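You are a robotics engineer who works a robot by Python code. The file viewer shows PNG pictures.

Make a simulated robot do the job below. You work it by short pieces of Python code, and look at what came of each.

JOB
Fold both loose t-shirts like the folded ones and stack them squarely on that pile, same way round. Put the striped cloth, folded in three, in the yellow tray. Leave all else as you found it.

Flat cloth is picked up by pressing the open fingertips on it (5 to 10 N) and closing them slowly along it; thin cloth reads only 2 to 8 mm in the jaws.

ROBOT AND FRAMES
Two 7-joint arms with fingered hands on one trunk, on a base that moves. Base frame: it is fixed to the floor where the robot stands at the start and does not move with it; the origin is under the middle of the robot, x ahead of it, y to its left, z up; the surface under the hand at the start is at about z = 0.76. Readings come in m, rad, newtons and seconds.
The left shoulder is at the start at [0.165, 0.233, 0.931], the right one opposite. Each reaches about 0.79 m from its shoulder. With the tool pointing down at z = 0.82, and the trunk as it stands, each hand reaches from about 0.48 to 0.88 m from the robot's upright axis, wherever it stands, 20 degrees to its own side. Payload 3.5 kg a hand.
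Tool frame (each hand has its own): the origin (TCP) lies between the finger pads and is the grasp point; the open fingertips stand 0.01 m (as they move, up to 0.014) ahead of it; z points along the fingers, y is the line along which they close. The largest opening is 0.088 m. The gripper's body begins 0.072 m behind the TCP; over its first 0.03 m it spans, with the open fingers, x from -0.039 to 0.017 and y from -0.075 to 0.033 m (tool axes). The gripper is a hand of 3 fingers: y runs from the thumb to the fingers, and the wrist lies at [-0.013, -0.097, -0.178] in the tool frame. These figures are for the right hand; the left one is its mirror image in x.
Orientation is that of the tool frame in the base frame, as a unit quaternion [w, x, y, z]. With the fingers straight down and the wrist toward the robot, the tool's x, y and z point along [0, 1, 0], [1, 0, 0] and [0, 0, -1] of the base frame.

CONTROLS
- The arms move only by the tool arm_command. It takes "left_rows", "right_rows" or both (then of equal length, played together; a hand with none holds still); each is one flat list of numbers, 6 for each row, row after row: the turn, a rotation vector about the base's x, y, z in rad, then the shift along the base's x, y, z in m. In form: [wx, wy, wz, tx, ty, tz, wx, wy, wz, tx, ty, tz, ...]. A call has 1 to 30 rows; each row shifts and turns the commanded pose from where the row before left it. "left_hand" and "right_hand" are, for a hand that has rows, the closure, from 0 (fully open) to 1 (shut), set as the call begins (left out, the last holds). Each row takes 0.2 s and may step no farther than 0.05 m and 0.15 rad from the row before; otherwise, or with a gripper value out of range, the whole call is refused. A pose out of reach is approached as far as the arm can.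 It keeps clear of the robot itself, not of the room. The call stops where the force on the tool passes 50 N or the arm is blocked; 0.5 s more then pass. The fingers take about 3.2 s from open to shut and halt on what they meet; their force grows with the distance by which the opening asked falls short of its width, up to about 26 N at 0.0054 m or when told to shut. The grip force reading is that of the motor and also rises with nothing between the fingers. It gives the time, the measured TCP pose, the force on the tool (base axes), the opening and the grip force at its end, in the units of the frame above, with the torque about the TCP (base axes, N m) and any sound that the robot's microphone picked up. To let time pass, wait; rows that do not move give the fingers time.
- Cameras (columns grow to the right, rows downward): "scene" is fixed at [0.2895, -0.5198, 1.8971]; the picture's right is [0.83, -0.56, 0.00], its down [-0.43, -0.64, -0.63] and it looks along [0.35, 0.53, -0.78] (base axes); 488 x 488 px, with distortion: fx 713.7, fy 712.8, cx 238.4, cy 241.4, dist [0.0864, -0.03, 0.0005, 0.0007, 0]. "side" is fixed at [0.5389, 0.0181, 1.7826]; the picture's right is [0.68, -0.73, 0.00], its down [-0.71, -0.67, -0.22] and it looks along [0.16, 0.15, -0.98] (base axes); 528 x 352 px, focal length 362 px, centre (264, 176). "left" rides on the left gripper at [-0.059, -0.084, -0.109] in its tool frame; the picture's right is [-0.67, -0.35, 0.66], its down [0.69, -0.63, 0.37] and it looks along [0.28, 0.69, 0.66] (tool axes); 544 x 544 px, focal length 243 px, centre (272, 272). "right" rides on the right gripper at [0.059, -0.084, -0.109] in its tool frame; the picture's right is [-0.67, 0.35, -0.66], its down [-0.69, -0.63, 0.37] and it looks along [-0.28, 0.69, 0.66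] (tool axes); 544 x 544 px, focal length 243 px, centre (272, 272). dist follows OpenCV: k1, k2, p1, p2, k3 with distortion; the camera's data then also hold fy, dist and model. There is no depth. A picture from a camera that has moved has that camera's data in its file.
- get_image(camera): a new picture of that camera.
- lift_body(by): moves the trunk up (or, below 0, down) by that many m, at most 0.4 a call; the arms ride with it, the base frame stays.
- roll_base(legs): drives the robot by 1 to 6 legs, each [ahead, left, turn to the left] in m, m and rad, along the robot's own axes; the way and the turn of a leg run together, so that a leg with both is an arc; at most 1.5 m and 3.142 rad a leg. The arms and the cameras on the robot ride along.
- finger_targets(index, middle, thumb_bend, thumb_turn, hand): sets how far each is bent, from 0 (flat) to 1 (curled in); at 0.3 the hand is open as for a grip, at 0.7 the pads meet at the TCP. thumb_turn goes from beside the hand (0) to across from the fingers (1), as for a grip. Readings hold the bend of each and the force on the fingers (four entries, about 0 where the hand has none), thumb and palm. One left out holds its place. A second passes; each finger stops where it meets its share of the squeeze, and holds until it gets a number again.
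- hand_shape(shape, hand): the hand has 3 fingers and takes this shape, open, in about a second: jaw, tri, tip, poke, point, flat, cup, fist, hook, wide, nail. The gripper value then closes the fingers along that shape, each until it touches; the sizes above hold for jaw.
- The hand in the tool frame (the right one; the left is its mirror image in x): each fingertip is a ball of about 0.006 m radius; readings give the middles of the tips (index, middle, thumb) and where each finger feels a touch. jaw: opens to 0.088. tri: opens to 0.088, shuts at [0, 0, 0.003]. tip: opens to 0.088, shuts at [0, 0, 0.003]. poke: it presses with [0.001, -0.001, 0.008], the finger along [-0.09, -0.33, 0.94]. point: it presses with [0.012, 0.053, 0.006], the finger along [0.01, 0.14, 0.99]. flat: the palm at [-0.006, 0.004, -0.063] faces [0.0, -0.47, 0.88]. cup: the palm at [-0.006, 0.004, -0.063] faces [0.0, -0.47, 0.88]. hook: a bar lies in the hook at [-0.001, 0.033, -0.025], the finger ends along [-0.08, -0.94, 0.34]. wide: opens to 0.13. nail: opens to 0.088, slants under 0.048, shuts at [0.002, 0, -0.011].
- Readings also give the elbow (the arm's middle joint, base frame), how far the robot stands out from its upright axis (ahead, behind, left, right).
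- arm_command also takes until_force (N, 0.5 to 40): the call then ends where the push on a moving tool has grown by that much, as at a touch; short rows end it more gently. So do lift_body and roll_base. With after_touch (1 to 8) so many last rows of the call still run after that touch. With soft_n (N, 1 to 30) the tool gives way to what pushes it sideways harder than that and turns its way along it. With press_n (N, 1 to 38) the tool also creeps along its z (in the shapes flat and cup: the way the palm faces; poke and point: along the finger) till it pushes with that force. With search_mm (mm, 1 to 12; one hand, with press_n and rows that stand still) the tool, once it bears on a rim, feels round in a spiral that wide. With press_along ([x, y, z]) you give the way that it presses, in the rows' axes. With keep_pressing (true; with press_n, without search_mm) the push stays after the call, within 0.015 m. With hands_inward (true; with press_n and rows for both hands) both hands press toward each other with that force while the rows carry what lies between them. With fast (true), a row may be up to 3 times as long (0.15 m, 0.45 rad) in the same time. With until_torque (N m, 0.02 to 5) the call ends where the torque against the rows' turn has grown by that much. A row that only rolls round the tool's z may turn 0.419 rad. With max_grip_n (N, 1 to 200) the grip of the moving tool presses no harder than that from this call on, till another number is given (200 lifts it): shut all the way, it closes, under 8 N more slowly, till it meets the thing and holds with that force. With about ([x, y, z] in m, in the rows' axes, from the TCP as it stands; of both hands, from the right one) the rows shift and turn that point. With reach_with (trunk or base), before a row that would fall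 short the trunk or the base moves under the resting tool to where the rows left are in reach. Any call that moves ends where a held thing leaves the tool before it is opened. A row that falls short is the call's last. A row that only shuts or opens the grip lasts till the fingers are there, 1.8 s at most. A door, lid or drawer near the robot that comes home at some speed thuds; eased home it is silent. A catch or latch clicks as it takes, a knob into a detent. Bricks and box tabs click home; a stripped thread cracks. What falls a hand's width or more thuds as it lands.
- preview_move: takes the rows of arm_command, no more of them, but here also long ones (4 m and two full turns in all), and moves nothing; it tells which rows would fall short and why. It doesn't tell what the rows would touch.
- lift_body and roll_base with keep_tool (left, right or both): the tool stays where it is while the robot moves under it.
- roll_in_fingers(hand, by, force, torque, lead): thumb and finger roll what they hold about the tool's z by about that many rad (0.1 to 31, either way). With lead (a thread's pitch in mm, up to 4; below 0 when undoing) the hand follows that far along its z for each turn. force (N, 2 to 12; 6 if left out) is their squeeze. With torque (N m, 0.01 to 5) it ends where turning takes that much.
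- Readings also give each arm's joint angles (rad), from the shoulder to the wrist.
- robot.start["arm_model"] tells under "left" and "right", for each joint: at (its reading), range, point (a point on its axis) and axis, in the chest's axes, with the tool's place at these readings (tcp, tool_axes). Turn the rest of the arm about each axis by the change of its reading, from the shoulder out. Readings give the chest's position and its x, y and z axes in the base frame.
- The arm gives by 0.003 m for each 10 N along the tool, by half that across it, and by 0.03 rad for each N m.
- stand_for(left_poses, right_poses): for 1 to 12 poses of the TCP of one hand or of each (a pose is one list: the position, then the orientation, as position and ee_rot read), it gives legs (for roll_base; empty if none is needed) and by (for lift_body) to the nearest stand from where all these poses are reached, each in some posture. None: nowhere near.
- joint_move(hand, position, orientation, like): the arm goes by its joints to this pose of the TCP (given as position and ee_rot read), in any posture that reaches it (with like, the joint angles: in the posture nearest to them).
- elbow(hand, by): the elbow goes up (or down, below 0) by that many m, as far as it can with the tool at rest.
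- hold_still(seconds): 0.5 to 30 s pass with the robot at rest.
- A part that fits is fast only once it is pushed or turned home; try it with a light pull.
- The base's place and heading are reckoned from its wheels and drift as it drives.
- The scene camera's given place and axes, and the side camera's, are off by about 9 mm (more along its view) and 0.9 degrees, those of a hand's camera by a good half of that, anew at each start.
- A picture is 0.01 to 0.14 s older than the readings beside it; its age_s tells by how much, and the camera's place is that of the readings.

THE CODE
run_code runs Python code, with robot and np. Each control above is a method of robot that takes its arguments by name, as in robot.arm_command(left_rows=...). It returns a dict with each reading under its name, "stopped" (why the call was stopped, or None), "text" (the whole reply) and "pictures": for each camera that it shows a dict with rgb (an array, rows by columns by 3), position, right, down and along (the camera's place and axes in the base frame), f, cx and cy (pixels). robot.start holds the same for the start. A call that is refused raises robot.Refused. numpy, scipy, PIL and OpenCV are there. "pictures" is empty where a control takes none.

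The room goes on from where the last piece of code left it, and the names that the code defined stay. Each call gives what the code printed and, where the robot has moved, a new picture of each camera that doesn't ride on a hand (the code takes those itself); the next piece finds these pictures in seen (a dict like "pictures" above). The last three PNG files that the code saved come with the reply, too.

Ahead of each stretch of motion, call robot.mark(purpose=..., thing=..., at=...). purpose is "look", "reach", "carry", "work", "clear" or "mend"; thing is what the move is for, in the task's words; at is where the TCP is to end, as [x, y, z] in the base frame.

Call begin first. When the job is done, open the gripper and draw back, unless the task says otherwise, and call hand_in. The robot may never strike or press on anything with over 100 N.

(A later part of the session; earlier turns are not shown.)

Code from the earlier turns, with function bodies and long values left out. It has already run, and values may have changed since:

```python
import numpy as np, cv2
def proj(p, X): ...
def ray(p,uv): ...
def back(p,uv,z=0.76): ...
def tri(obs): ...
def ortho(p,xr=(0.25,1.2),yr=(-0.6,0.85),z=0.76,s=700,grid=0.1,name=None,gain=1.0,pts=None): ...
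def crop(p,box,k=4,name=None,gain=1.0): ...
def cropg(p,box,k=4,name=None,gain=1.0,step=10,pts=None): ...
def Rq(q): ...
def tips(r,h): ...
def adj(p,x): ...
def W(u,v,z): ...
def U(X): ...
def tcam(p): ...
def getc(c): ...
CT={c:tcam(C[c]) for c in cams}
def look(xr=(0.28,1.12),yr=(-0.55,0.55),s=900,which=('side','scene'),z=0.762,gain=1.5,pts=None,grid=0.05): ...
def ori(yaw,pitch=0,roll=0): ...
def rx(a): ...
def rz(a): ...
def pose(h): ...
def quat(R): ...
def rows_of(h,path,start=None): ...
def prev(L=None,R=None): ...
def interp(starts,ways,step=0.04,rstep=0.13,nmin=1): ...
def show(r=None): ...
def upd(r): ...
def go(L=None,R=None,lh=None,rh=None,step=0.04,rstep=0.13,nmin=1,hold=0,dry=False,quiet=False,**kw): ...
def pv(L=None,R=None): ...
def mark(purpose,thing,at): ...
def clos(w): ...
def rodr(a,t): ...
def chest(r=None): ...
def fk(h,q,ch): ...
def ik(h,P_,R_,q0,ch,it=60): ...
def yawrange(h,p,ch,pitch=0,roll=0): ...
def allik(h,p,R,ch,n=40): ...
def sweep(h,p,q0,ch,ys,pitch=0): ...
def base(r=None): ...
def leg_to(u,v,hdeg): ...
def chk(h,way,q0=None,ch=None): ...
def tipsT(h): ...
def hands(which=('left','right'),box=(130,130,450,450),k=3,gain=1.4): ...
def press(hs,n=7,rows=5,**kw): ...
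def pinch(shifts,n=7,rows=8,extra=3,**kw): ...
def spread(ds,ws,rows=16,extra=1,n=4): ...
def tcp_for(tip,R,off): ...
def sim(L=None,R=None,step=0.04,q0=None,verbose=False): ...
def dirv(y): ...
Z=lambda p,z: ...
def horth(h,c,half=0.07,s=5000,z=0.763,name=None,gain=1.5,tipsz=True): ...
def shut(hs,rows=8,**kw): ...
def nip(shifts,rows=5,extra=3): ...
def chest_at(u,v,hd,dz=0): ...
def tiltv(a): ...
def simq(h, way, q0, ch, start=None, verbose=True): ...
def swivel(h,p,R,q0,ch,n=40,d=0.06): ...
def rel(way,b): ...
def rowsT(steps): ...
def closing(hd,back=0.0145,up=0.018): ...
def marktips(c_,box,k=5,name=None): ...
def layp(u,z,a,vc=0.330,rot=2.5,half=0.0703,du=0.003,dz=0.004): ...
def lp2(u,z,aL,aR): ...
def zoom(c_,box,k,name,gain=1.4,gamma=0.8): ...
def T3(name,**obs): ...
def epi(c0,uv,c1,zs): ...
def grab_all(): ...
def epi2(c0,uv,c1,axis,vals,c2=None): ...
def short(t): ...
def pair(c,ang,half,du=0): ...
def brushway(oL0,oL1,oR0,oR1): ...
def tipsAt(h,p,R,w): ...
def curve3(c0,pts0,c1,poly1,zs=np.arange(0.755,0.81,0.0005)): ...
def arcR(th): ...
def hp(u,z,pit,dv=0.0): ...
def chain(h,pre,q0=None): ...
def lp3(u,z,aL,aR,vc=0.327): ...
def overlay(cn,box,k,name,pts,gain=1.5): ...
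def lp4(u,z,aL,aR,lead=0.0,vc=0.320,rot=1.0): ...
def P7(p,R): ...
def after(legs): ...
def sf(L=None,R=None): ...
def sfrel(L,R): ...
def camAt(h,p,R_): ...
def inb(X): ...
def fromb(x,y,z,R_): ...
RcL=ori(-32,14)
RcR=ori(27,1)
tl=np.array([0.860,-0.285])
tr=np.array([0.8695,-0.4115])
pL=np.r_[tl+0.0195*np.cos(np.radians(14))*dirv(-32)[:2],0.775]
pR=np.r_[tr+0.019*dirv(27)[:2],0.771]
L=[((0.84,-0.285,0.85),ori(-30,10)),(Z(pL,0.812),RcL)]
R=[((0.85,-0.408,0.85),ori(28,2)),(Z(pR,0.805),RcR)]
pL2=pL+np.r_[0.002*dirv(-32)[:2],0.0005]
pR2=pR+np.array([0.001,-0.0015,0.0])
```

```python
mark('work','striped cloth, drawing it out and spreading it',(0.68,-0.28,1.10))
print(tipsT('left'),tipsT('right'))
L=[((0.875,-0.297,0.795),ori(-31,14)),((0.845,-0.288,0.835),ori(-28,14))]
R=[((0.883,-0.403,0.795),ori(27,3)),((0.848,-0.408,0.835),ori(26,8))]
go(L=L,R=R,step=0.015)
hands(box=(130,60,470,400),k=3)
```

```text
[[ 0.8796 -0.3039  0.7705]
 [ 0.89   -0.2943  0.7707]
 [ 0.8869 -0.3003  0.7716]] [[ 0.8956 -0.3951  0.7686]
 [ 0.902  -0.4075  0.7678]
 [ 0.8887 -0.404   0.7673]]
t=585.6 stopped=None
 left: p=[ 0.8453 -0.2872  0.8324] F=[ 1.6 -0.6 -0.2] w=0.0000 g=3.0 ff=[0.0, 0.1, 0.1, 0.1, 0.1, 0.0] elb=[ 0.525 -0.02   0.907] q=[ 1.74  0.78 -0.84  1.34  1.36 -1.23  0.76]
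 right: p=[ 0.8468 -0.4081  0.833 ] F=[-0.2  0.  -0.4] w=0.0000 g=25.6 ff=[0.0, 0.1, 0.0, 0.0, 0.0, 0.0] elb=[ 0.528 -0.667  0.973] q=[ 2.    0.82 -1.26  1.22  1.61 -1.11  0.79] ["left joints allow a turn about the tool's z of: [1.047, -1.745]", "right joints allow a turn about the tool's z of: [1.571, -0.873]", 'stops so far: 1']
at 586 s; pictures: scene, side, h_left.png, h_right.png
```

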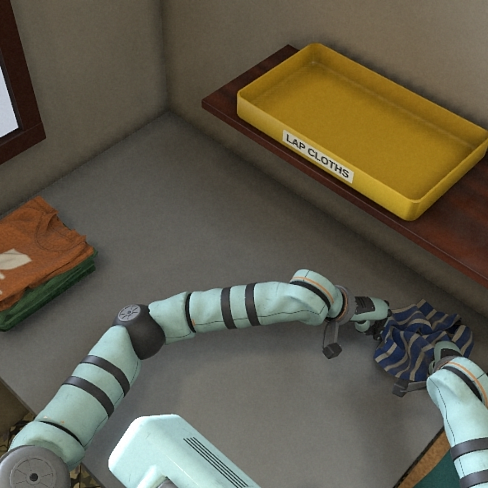

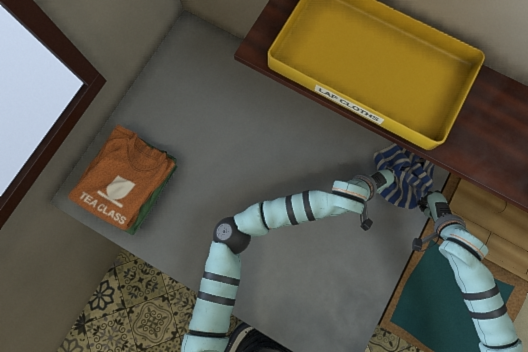

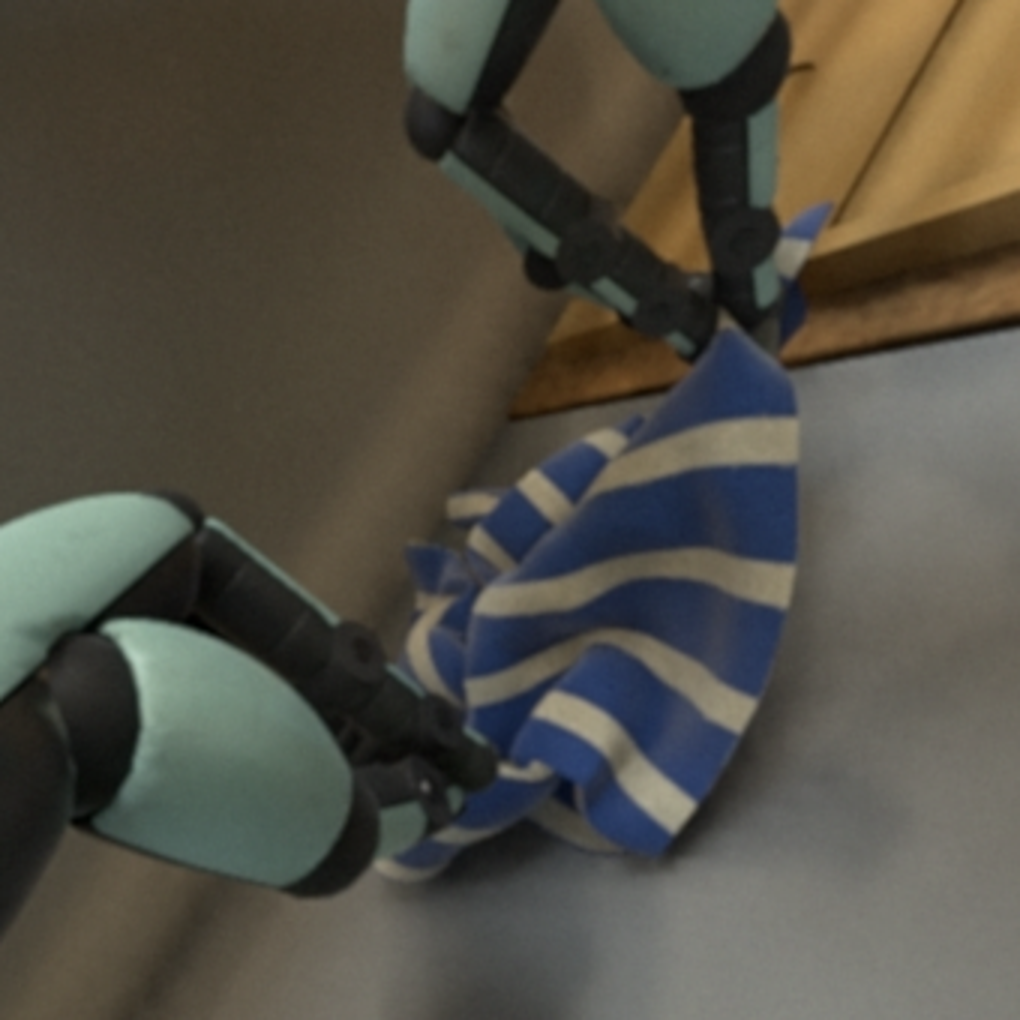

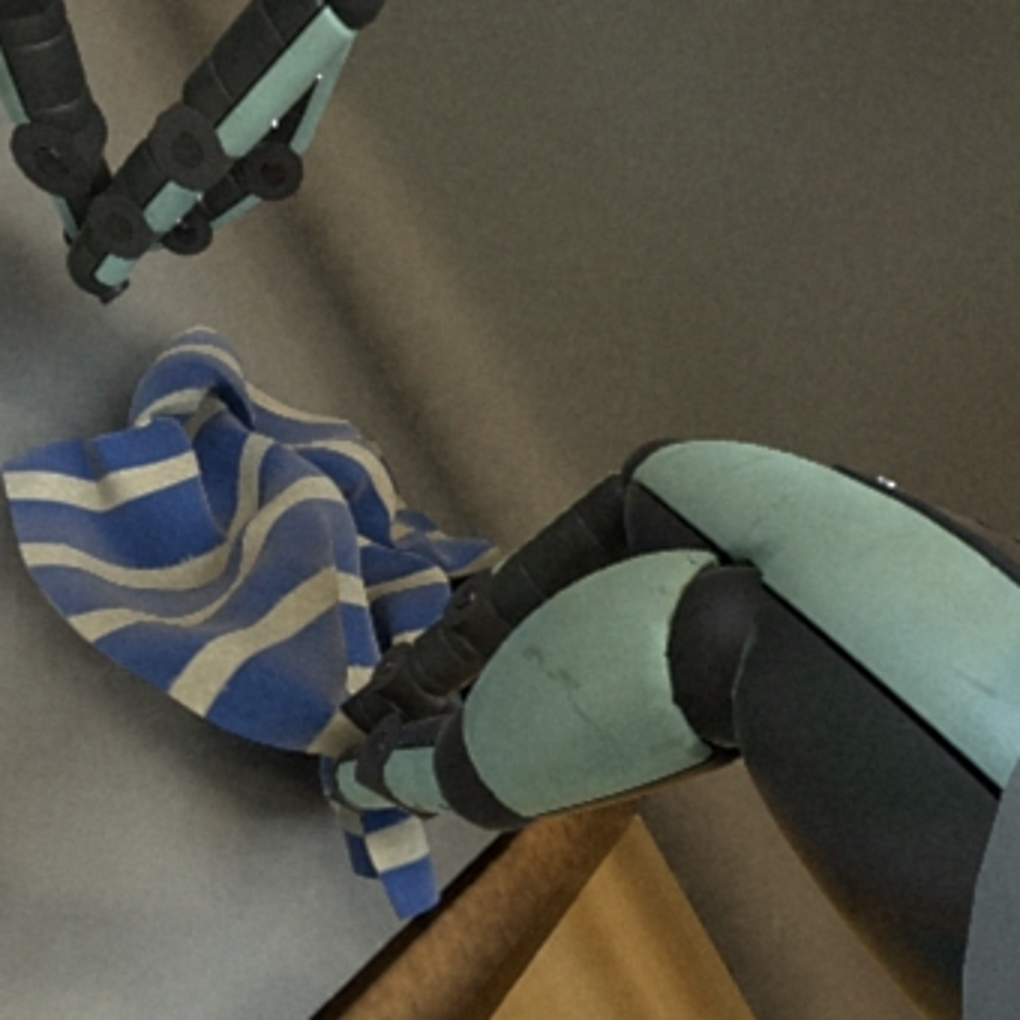

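```python
grab_all()
zoom('left',(270,260,380,370),9,'z_left.png',gain=2.0)
zoom('right',(115,160,235,280),8,'z_right.png',gain=1.8)
zoom('scene',(355,290,482,400),8,'z_scene.png',gain=1.6)
```

```text
at 589 s; pictures: z_left.png, z_right.png, z_scene.png
```

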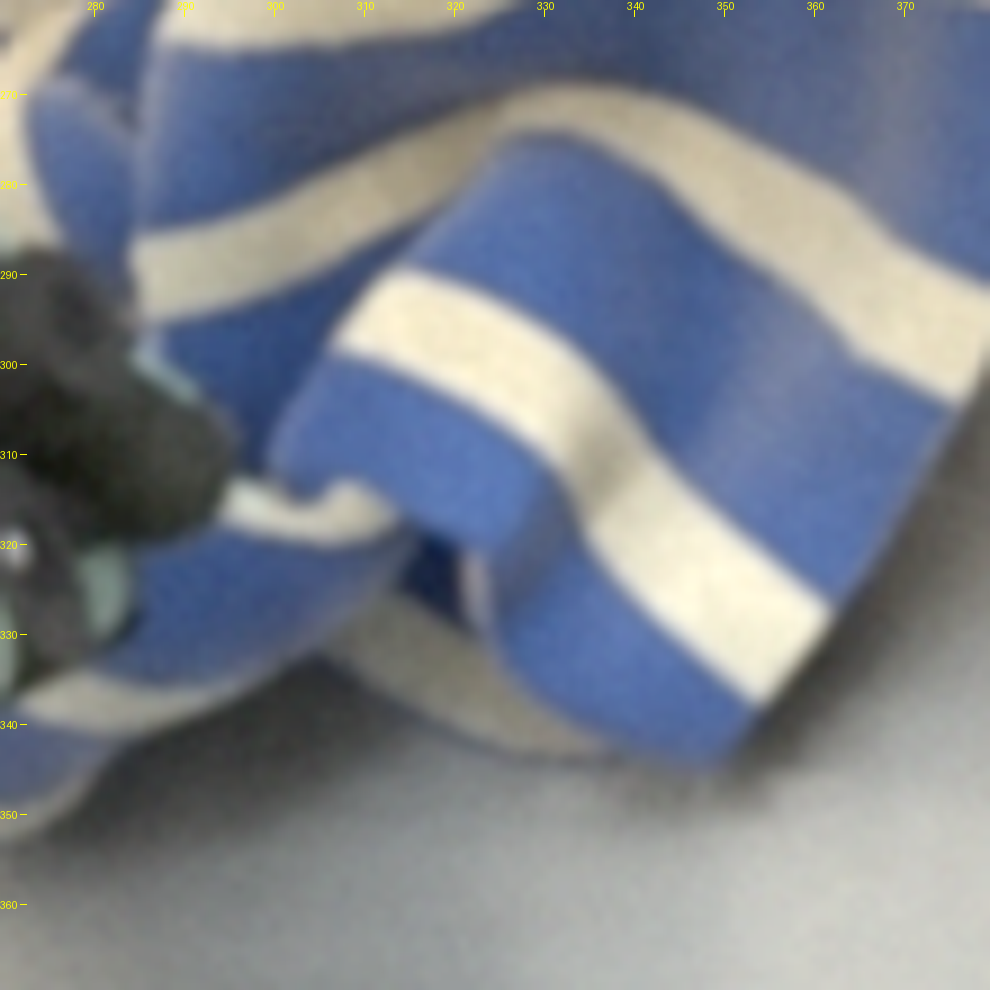

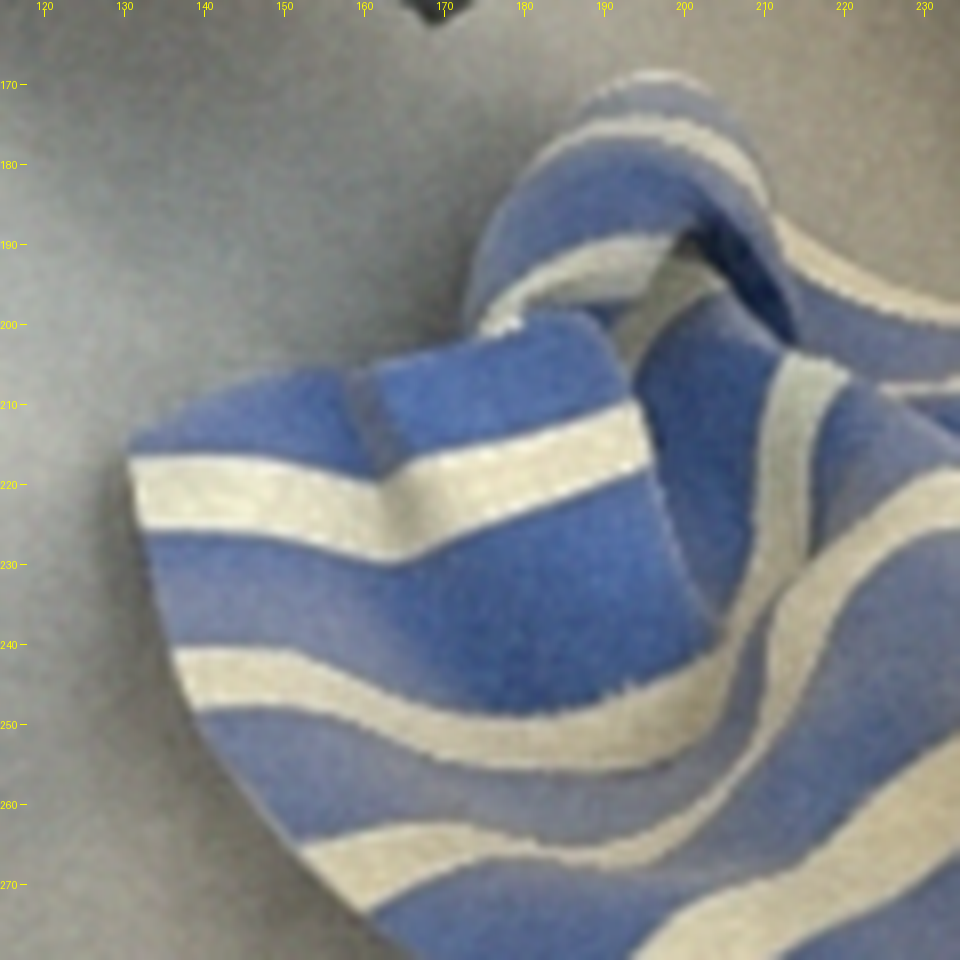

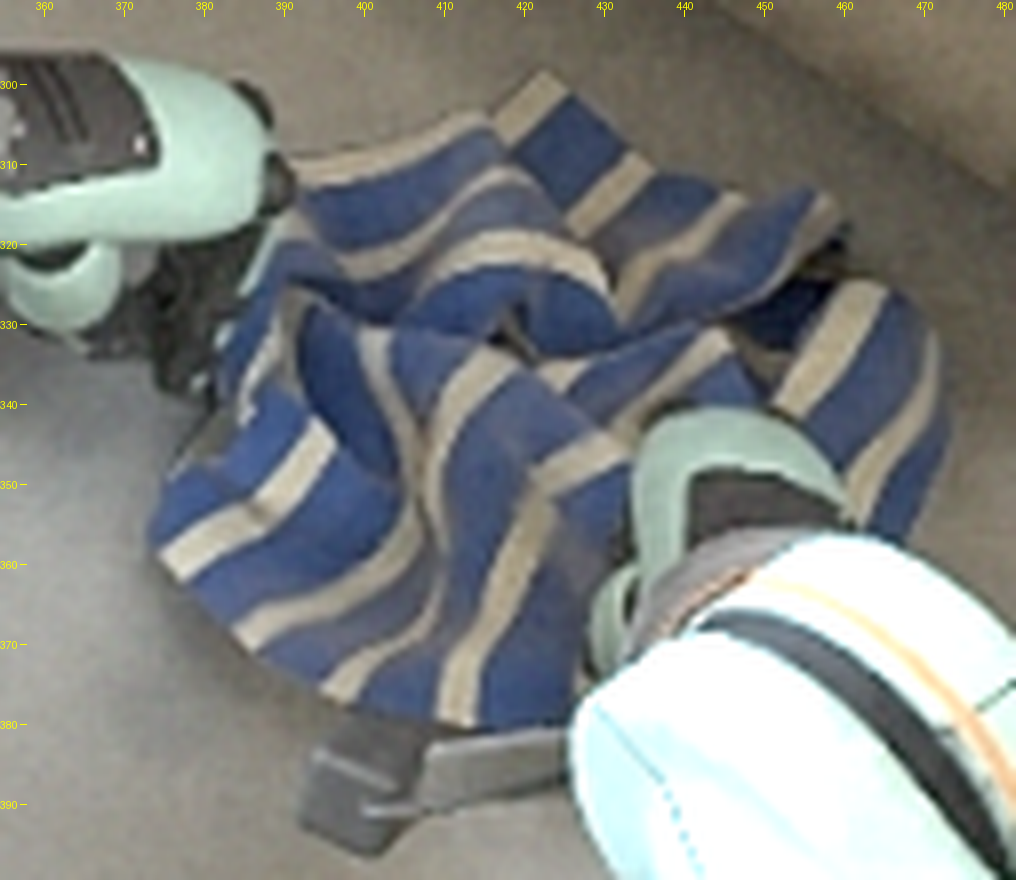

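```python
a=T3('s2 left',left=(353.5,338),right=(130.5,216.5)); b_=T3('s2 right',left=(362,327.5),right=(132,225.5)); c3=T3('s3 left',left=(376,304.5),right=(136,240.5)); T3('s3 right',left=(382,294),right=(139,248.5))
T3('s2 dent',left=(338,311),right=(163,224.5)); T3('s2 top',left=(310,294),right=(195,214)); T3('s3 mid',left=(345,277),right=(170,252))
T3('s4 end',left=(394,255),right=(156,269))
```

```text
s2 left [ 0.8426 -0.304   0.7705] [0.0005 0.0005]
s2 right [ 0.839  -0.3129  0.7725] [0.0004 0.0004]
s3 left [ 0.8316 -0.3294  0.7805] [0.0004 0.0004]
s3 right [ 0.8294 -0.3367  0.7829] [0.0003 0.0003]
s2 dent [ 0.86   -0.3165  0.7776] [0.0008 0.0008]
s2 top [ 0.8802 -0.3181  0.793 ] [0.0005 0.0005]
s3 mid [ 0.8538 -0.3413  0.7867] [0.0063 0.0063]
s4 end [ 0.8243 -0.3583  0.797 ] [0. 0.]
at 589 s; pictures: none, as the robot has not moved
```

```python
mark('mend','striped cloth, left corner',(0.80,-0.31,0.82))
L=[((0.80,-0.275,0.845),ori(-26,20)),((0.75,-0.27,0.845),ori(-24,28))]
R=[((0.82,-0.408,0.87),ori(24,14)),((0.785,-0.405,0.905),ori(22,20))]
sim(L=L,R=R)
go(L=L,R=R,lh=clos(0.034),step=0.015,max_grip_n=200)
hands(box=(100,60,500,460),k=2)
zoom('scene',(300,280,482,430),6,'z_scene.png',gain=1.6) if grab_all() is None else None
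```

```text
left: maxerr 0.000 elbow zmin 0.878 v[0.00,0.06] end [0.48 0.06 0.88] wrist zmin 0.96 zmax 0.98 umax 0.70 vmax -0.19 qend [ 1.5   1.02 -0.77  1.98  0.99 -1.26  1.26] q4[1.49,1.98]
 right: maxerr 0.000 elbow zmin 0.978 v[-0.72,-0.68] end [ 0.5  -0.72  1.  ] wrist zmin 1.01 zmax 1.04 umax 0.72 vmax -0.47 qend [ 2.07  1.03 -1.26  1.69  1.35 -1.15  1.27] q4[1.32,1.69]
4 rows: every row is in reach
t=591.0 stopped=None
 left: p=[ 0.7494 -0.2707  0.8447] F=[-0.4 -0.4  1.5] w=0.0330 g=0.1 ff=[0.0, 0.0, 0.0, 0.0, 0.0, 0.1] elb=[0.48  0.061 0.879] q=[ 1.51  1.03 -0.77  2.    0.99 -1.28  1.28]
 right: p=[ 0.7853 -0.4051  0.9052] F=[ 0.5  0.4 -0.2] w=0.0000 g=26.1 ff=[0.0, 0.1, 0.0, 0.1, 0.1, 0.1] elb=[ 0.5   -0.722  1.007] q=[ 2.08  1.05 -1.26  1.71  1.34 -1.15  1.28] ["left joints allow a turn about the tool's z of: [4.887, -1.222]", "right joints allow a turn about the tool's z of: [1.92, -1.92]", 'stops so far: 1']
at 592 s; pictures: scene, side, h_left.png, h_right.png, z_scene.png
```

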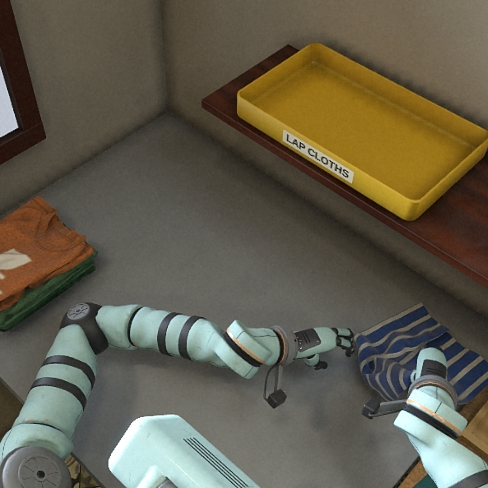

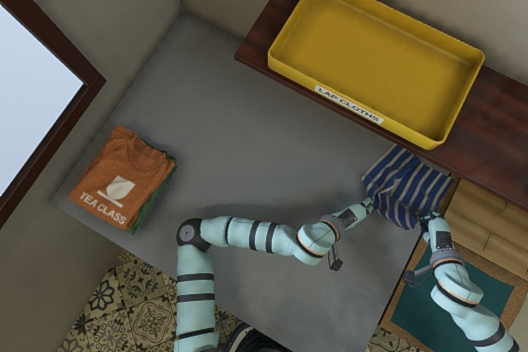

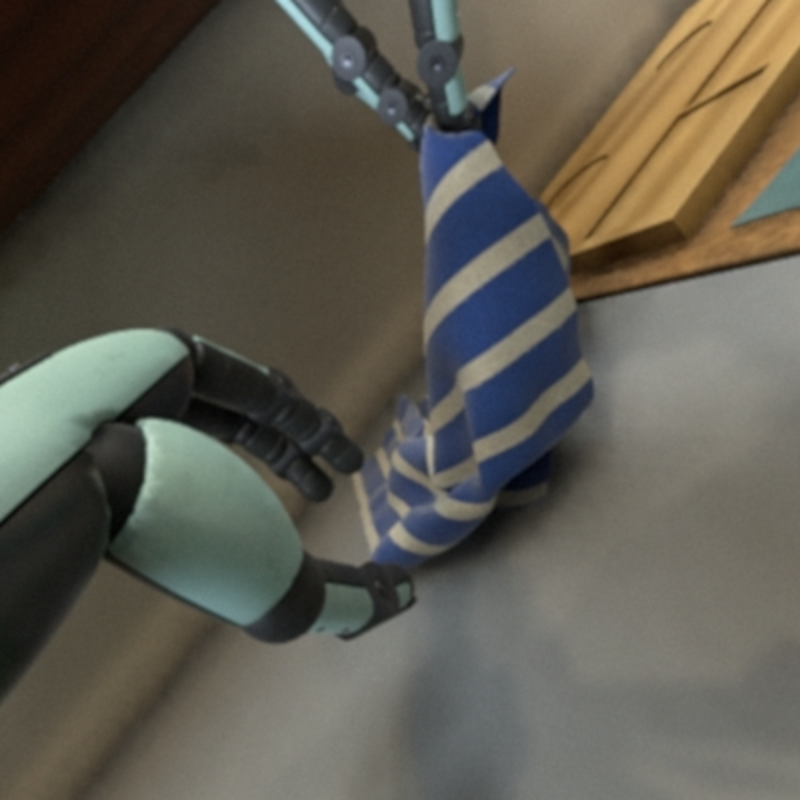

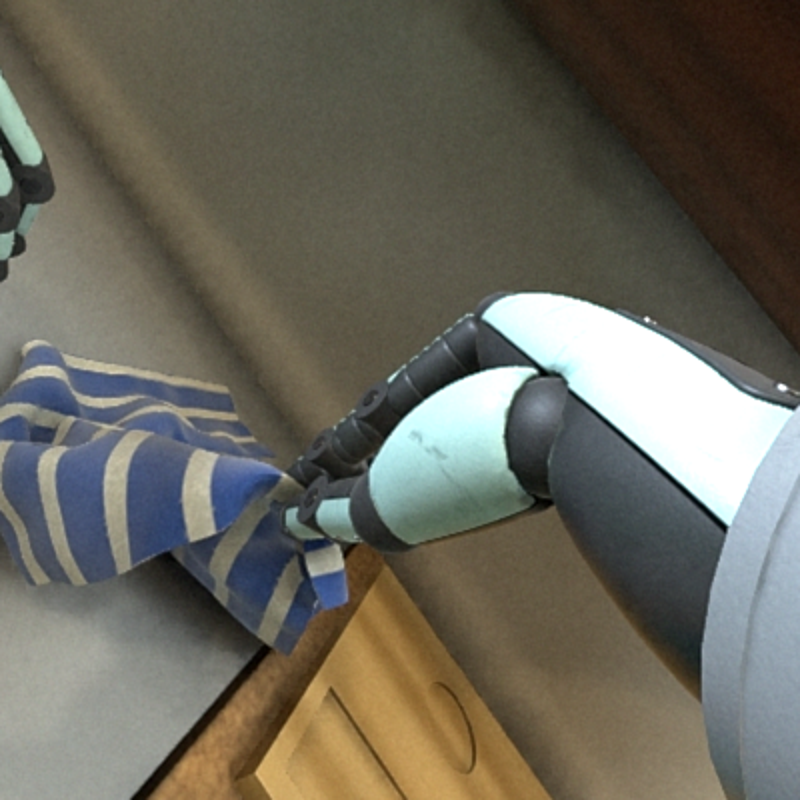

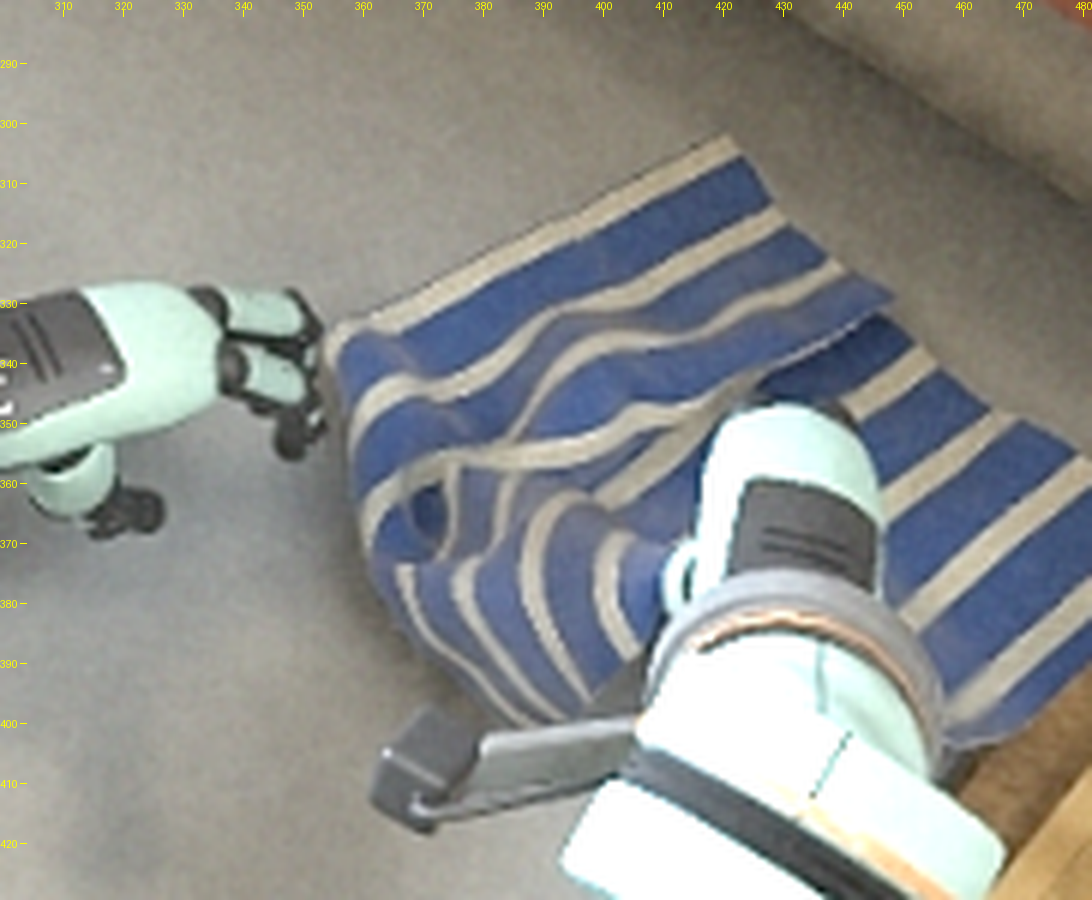

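```python
L=[((0.69,-0.23,0.89),ori(-23,18,-18)),((0.65,-0.20,0.93),ori(-22,10,-35)),((0.63,-0.19,0.96),ori(-20,8,-45))]
R=[((0.725,-0.395,0.98),ori(20,22)),((0.68,-0.385,1.06),ori(18,25)),((0.66,-0.38,1.13),ori(16,28))]
sim(L=L,R=R)
```

```text
left: maxerr 0.000 elbow zmin 0.893 v[0.08,0.16] end [0.37 0.16 0.96] wrist zmin 0.98 zmax 1.07 umax 0.59 vmax -0.03 qend [ 1.34  1.55 -0.38  2.02  2.2  -1.05  1.15] q4[2.02,2.07]
 right: maxerr 0.000 elbow zmin 1.019 v[-0.72,-0.70] end [ 0.45 -0.7   1.13] wrist zmin 1.06 zmax 1.24 umax 0.62 vmax -0.44 qend [ 2.59  1.06 -1.2   1.76  1.78 -1.66  1.59] q4[1.76,1.88]
8 rows: every row is in reach
at 595 s; pictures: scene, side
```

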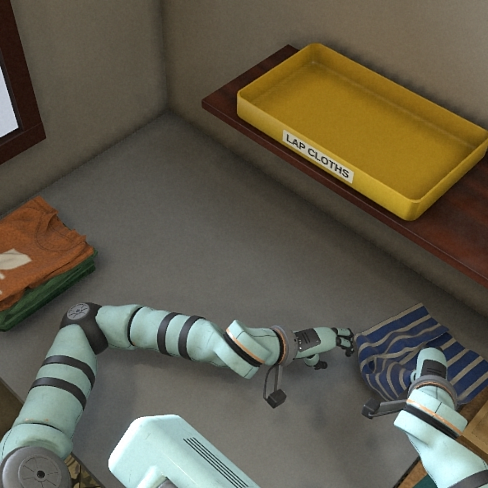

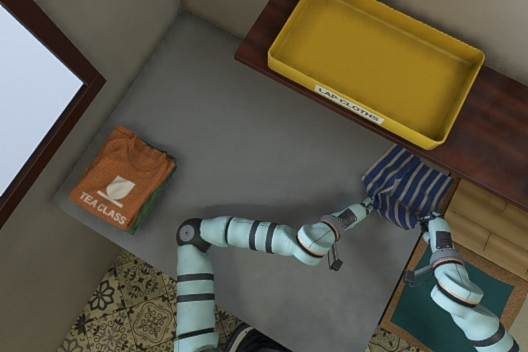

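```python
mark('work','striped cloth, hanging it to spread',(0.66,-0.345,1.13))
L=[((0.69,-0.215,0.89),ori(-23,18,-18)),((0.65,-0.175,0.93),ori(-22,10,-35)),((0.63,-0.16,0.96),ori(-20,8,-45))]
R=[((0.73,-0.375,0.98),ori(20,22)),((0.685,-0.355,1.06),ori(18,25)),((0.66,-0.345,1.13),ori(16,28))]
go(L=L,R=R,step=0.025)
grab_all()
hands(box=(0,0,544,544),k=2)
zoom('scene',(230,250,430,450),5,'z_scene.png',gain=1.5)
```

```text
t=598.0 stopped=None
 left: p=[ 0.6303 -0.159   0.9598] F=[ 0.5 -0.7 -1.7] w=0.0332 g=0.1 ff=[0.0, 0.0, 0.0, 0.1, 0.0, 0.0] elb=[0.343 0.166 0.972] q=[ 1.23  1.65 -0.32  2.    2.33 -1.02  1.  ]
 right: p=[ 0.66   -0.3451  1.1296] F=[-1.2  0.5 -0.7] w=0.0000 g=26.0 ff=[0.0, 0.1, 0.0, 0.1, 0.1, 0.1] elb=[ 0.456 -0.669  1.138] q=[ 2.61  0.96 -1.2   1.71  1.76 -1.69  1.65] ["left joints allow a turn about the tool's z of: [1.396, -1.571]", "right joints allow a turn about the tool's z of: [1.222, -2.094]", 'stops so far: 1']
at 599 s; pictures: scene, side, h_left.png, h_right.png, z_scene.png
```

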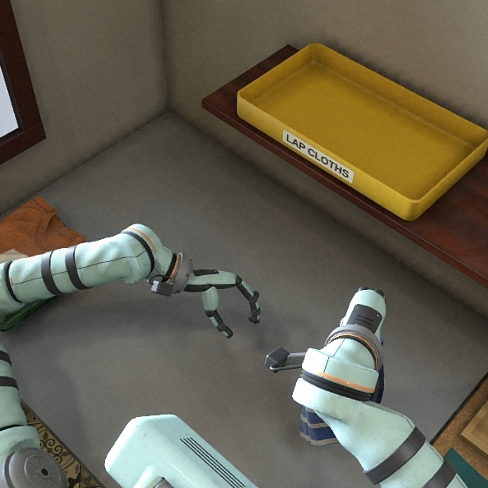

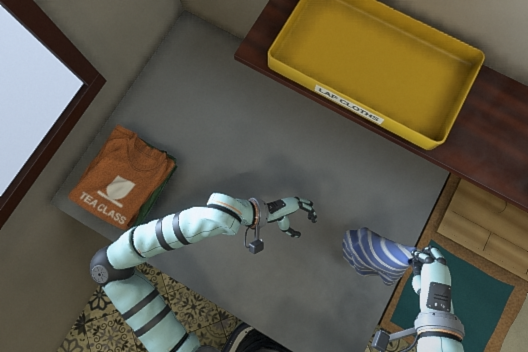

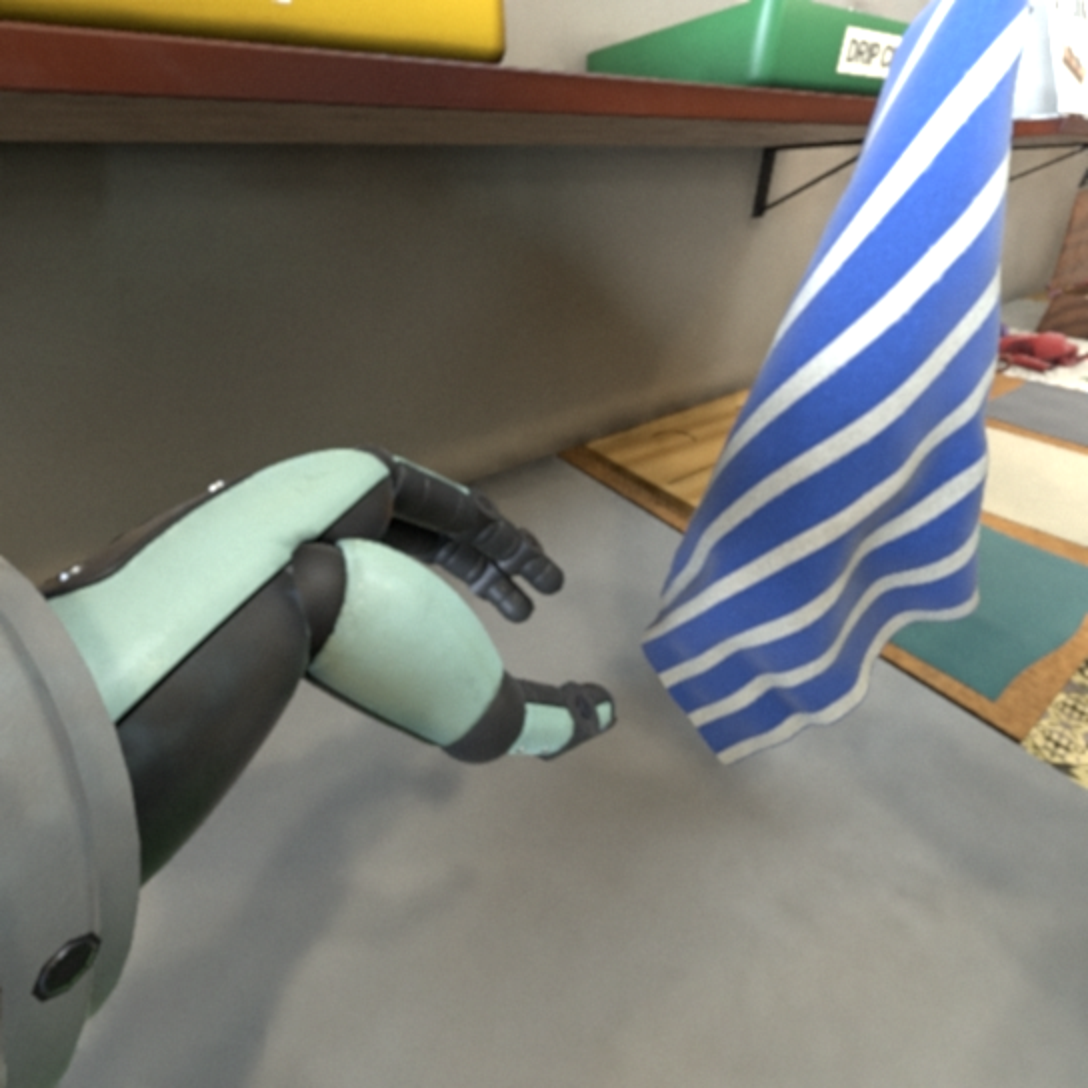

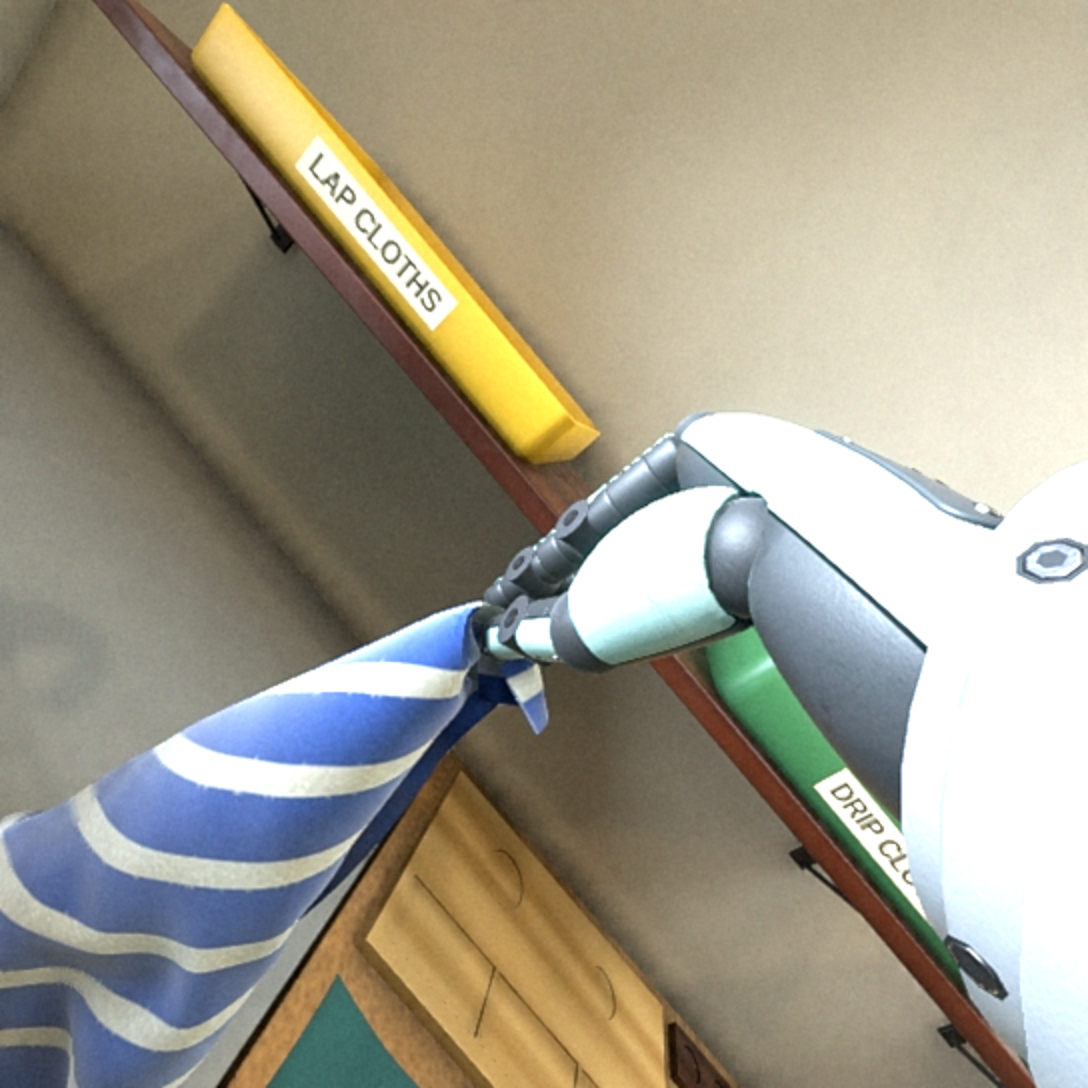

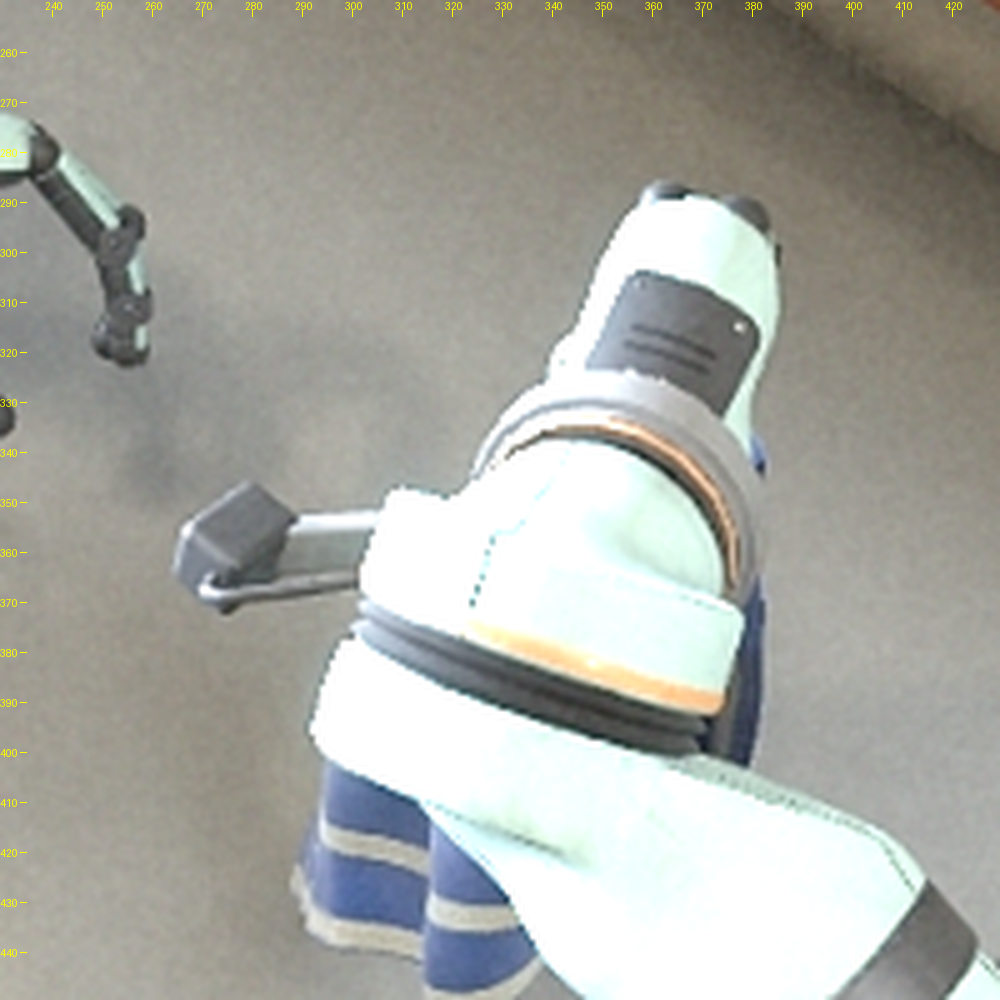

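```python
zoom('side',(330,215,430,295),10,'z_side.png',gain=1.6)
zoom('left',(310,130,530,400),4,'z_left.png',gain=1.1)
zoom('scene',(270,340,400,470),7,'z_scene.png',gain=1.5)
```

```text
at 599 s; pictures: z_side.png, z_left.png, z_scene.png
```

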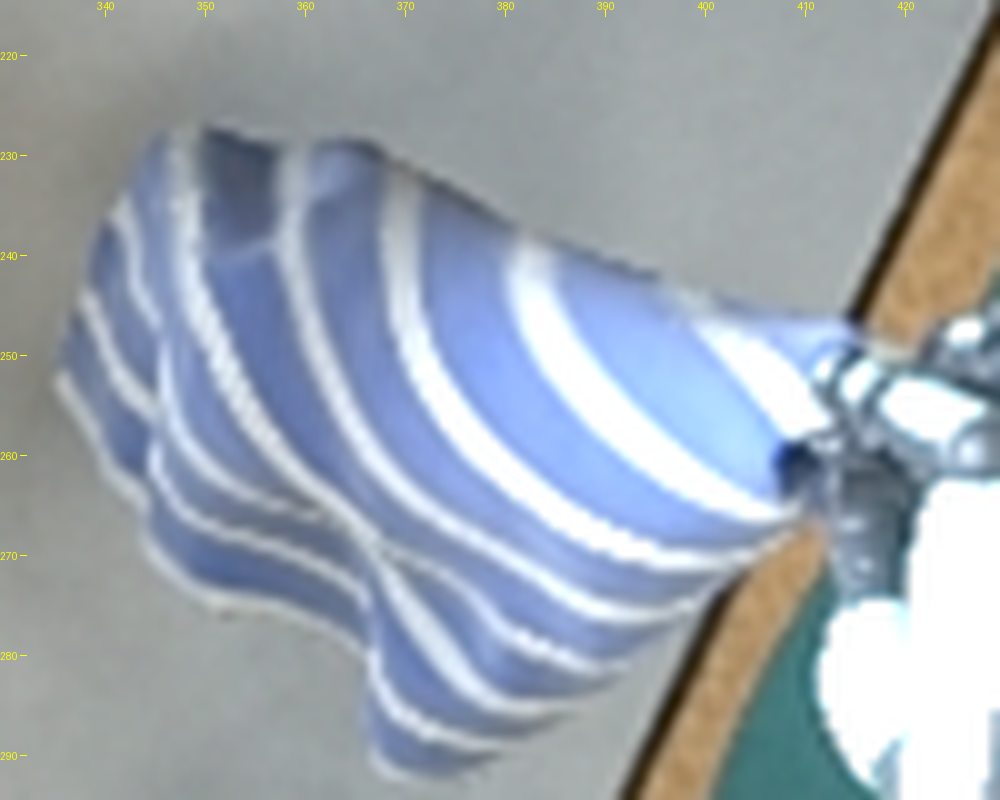

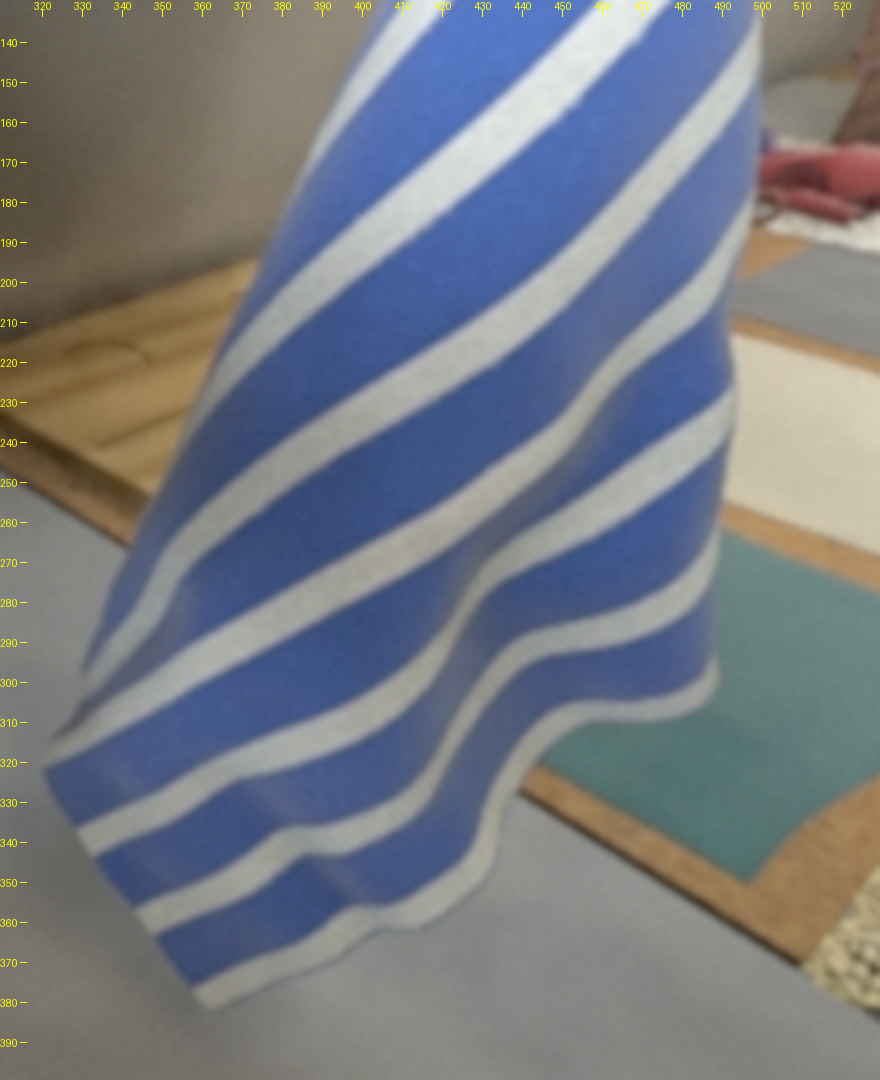

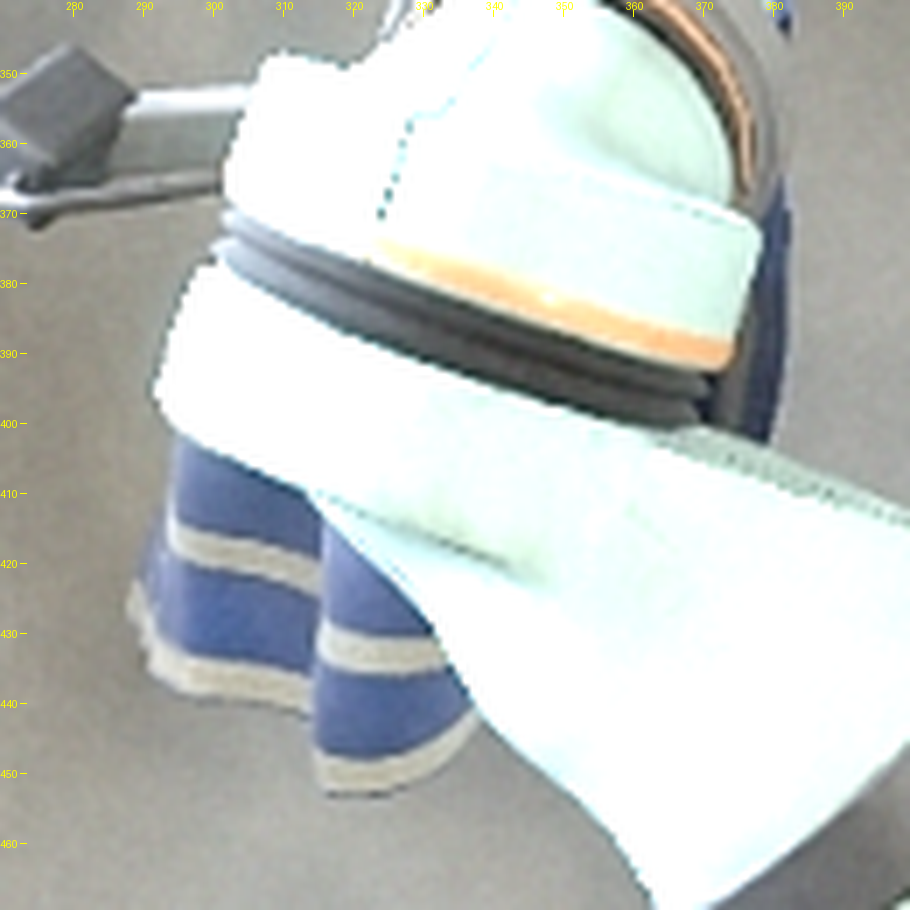

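```python
g=pose('right')[0]; print(g)
X=T3('lowest',left=(360,380),side=(335.3,252)); print(np.linalg.norm(X-g))
T3('lowest3',left=(360,380),side=(335.3,252),scene=(287.5,426))
A=T3('far s2',left=(345.5,360),side=(337.7,244)); B=T3('far s3',left=(331,340),side=(341.5,234.5)); print(np.linalg.norm(A-X),np.linalg.norm(B-A))
print('bottom edge')
edgeS=[(335.3,252),(340,260),(344,265),(344.5,269),(350,274.5),(356,275.5),(362,278),(366,281),(366,287),(367.5,291),(372,292.5),(378,291)]
curve3('left',[(360,380),(380,371),(400,361),(415,360),(430,348),(435,330),(445,315),(460,309),(480,308),(488,300)],'side',edgeS,zs=np.arange(0.76,0.95,0.001))
print('scene corner'); epi2('scene',(338,441),'side',2,[0.85,0.87,0.89,0.91],'left')
```

```text
[ 0.66   -0.3451  1.1296]
lowest [ 0.6287 -0.2746  0.7844] [0.004 0.004]
0.35368923538441543
lowest3 [ 0.6283 -0.2755  0.7811] [0.0033 0.0049 0.0021]
far s2 [ 0.6487 -0.2672  0.8066] [0.0033 0.0033]
far s3 [ 0.6725 -0.2629  0.8227] [0.0043 0.0043]
0.030739553594225193 0.02905199897306083
bottom edge
(360, 380) [ 0.6286 -0.2846  0.77  ] 0.0
(380, 371) [ 0.6163 -0.2993  0.793 ] 0.1
(400, 361) [ 0.6037 -0.3054  0.824 ] 0.1
(415, 360) [ 0.5962 -0.327   0.816 ] 0.6
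(430, 348) [ 0.5985 -0.3779  0.795 ] 0.1
(435, 330) [ 0.6008 -0.3638  0.838 ] 0.0
(445, 315) [ 0.5981 -0.3552  0.871 ] 0.1
(460, 309) [ 0.5895 -0.3537  0.888 ] 0.1
(480, 308) [ 0.5776 -0.3606  0.895 ] 0.7
(488, 300) [ 0.5757 -0.3569  0.909 ] 1.2
scene corner
[ 0.633 -0.366  0.85 ] [373.9 270.5] [413.1 306.2]
[ 0.624 -0.37   0.87 ] [376.2 275. ] [427.8 297. ]
[ 0.615 -0.374  0.89 ] [378.6 279.8] [444.2 286.6]
[ 0.606 -0.377  0.91 ] [381.1 284.8] [462.9 274.9]
at 599 s; pictures: none, as the robot has not moved
```

```python
R=[((0.645,-0.342,1.135),ori(55,24)),((0.63,-0.34,1.14),ori(90,20)),((0.62,-0.34,1.14),ori(122,18))]
sim(R=R)
Lt=[((0.64,-0.25,0.90),ori(-10,0,-65)),((0.64,-0.31,0.89),ori(-10,0,-70))]
sim(L=Lt)
```

```text
right: maxerr 0.026 elbow zmin 1.062 v[-0.70,-0.51] end [ 0.47 -0.51  1.13] wrist zmin 1.24 zmax 1.28 umax 0.71 vmax -0.42 qend [ 2.59  0.34 -0.09  0.07  2.82 -2.82  0.11] q4[0.07,1.70]
16 rows: right hand would fall short: row 16 (row 16: joint 5 at its end (1 is at the shoulder); short by 0.002 m and 0.105 rad; another posture of the arm reaches the last pose; with reach_with the robot looks for a place from which the rows are in reach)
 left: maxerr 0.000 elbow zmin 0.879 v[0.12,0.16] end [0.43 0.12 0.88] wrist zmin 0.94 zmax 1.03 umax 0.57 vmax -0.02 qend [ 1.3   1.22 -0.66  2.11  1.54 -0.58  1.61] q4[2.03,2.11]
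5 rows: every row is in reach
at 602 s; pictures: scene, side
```

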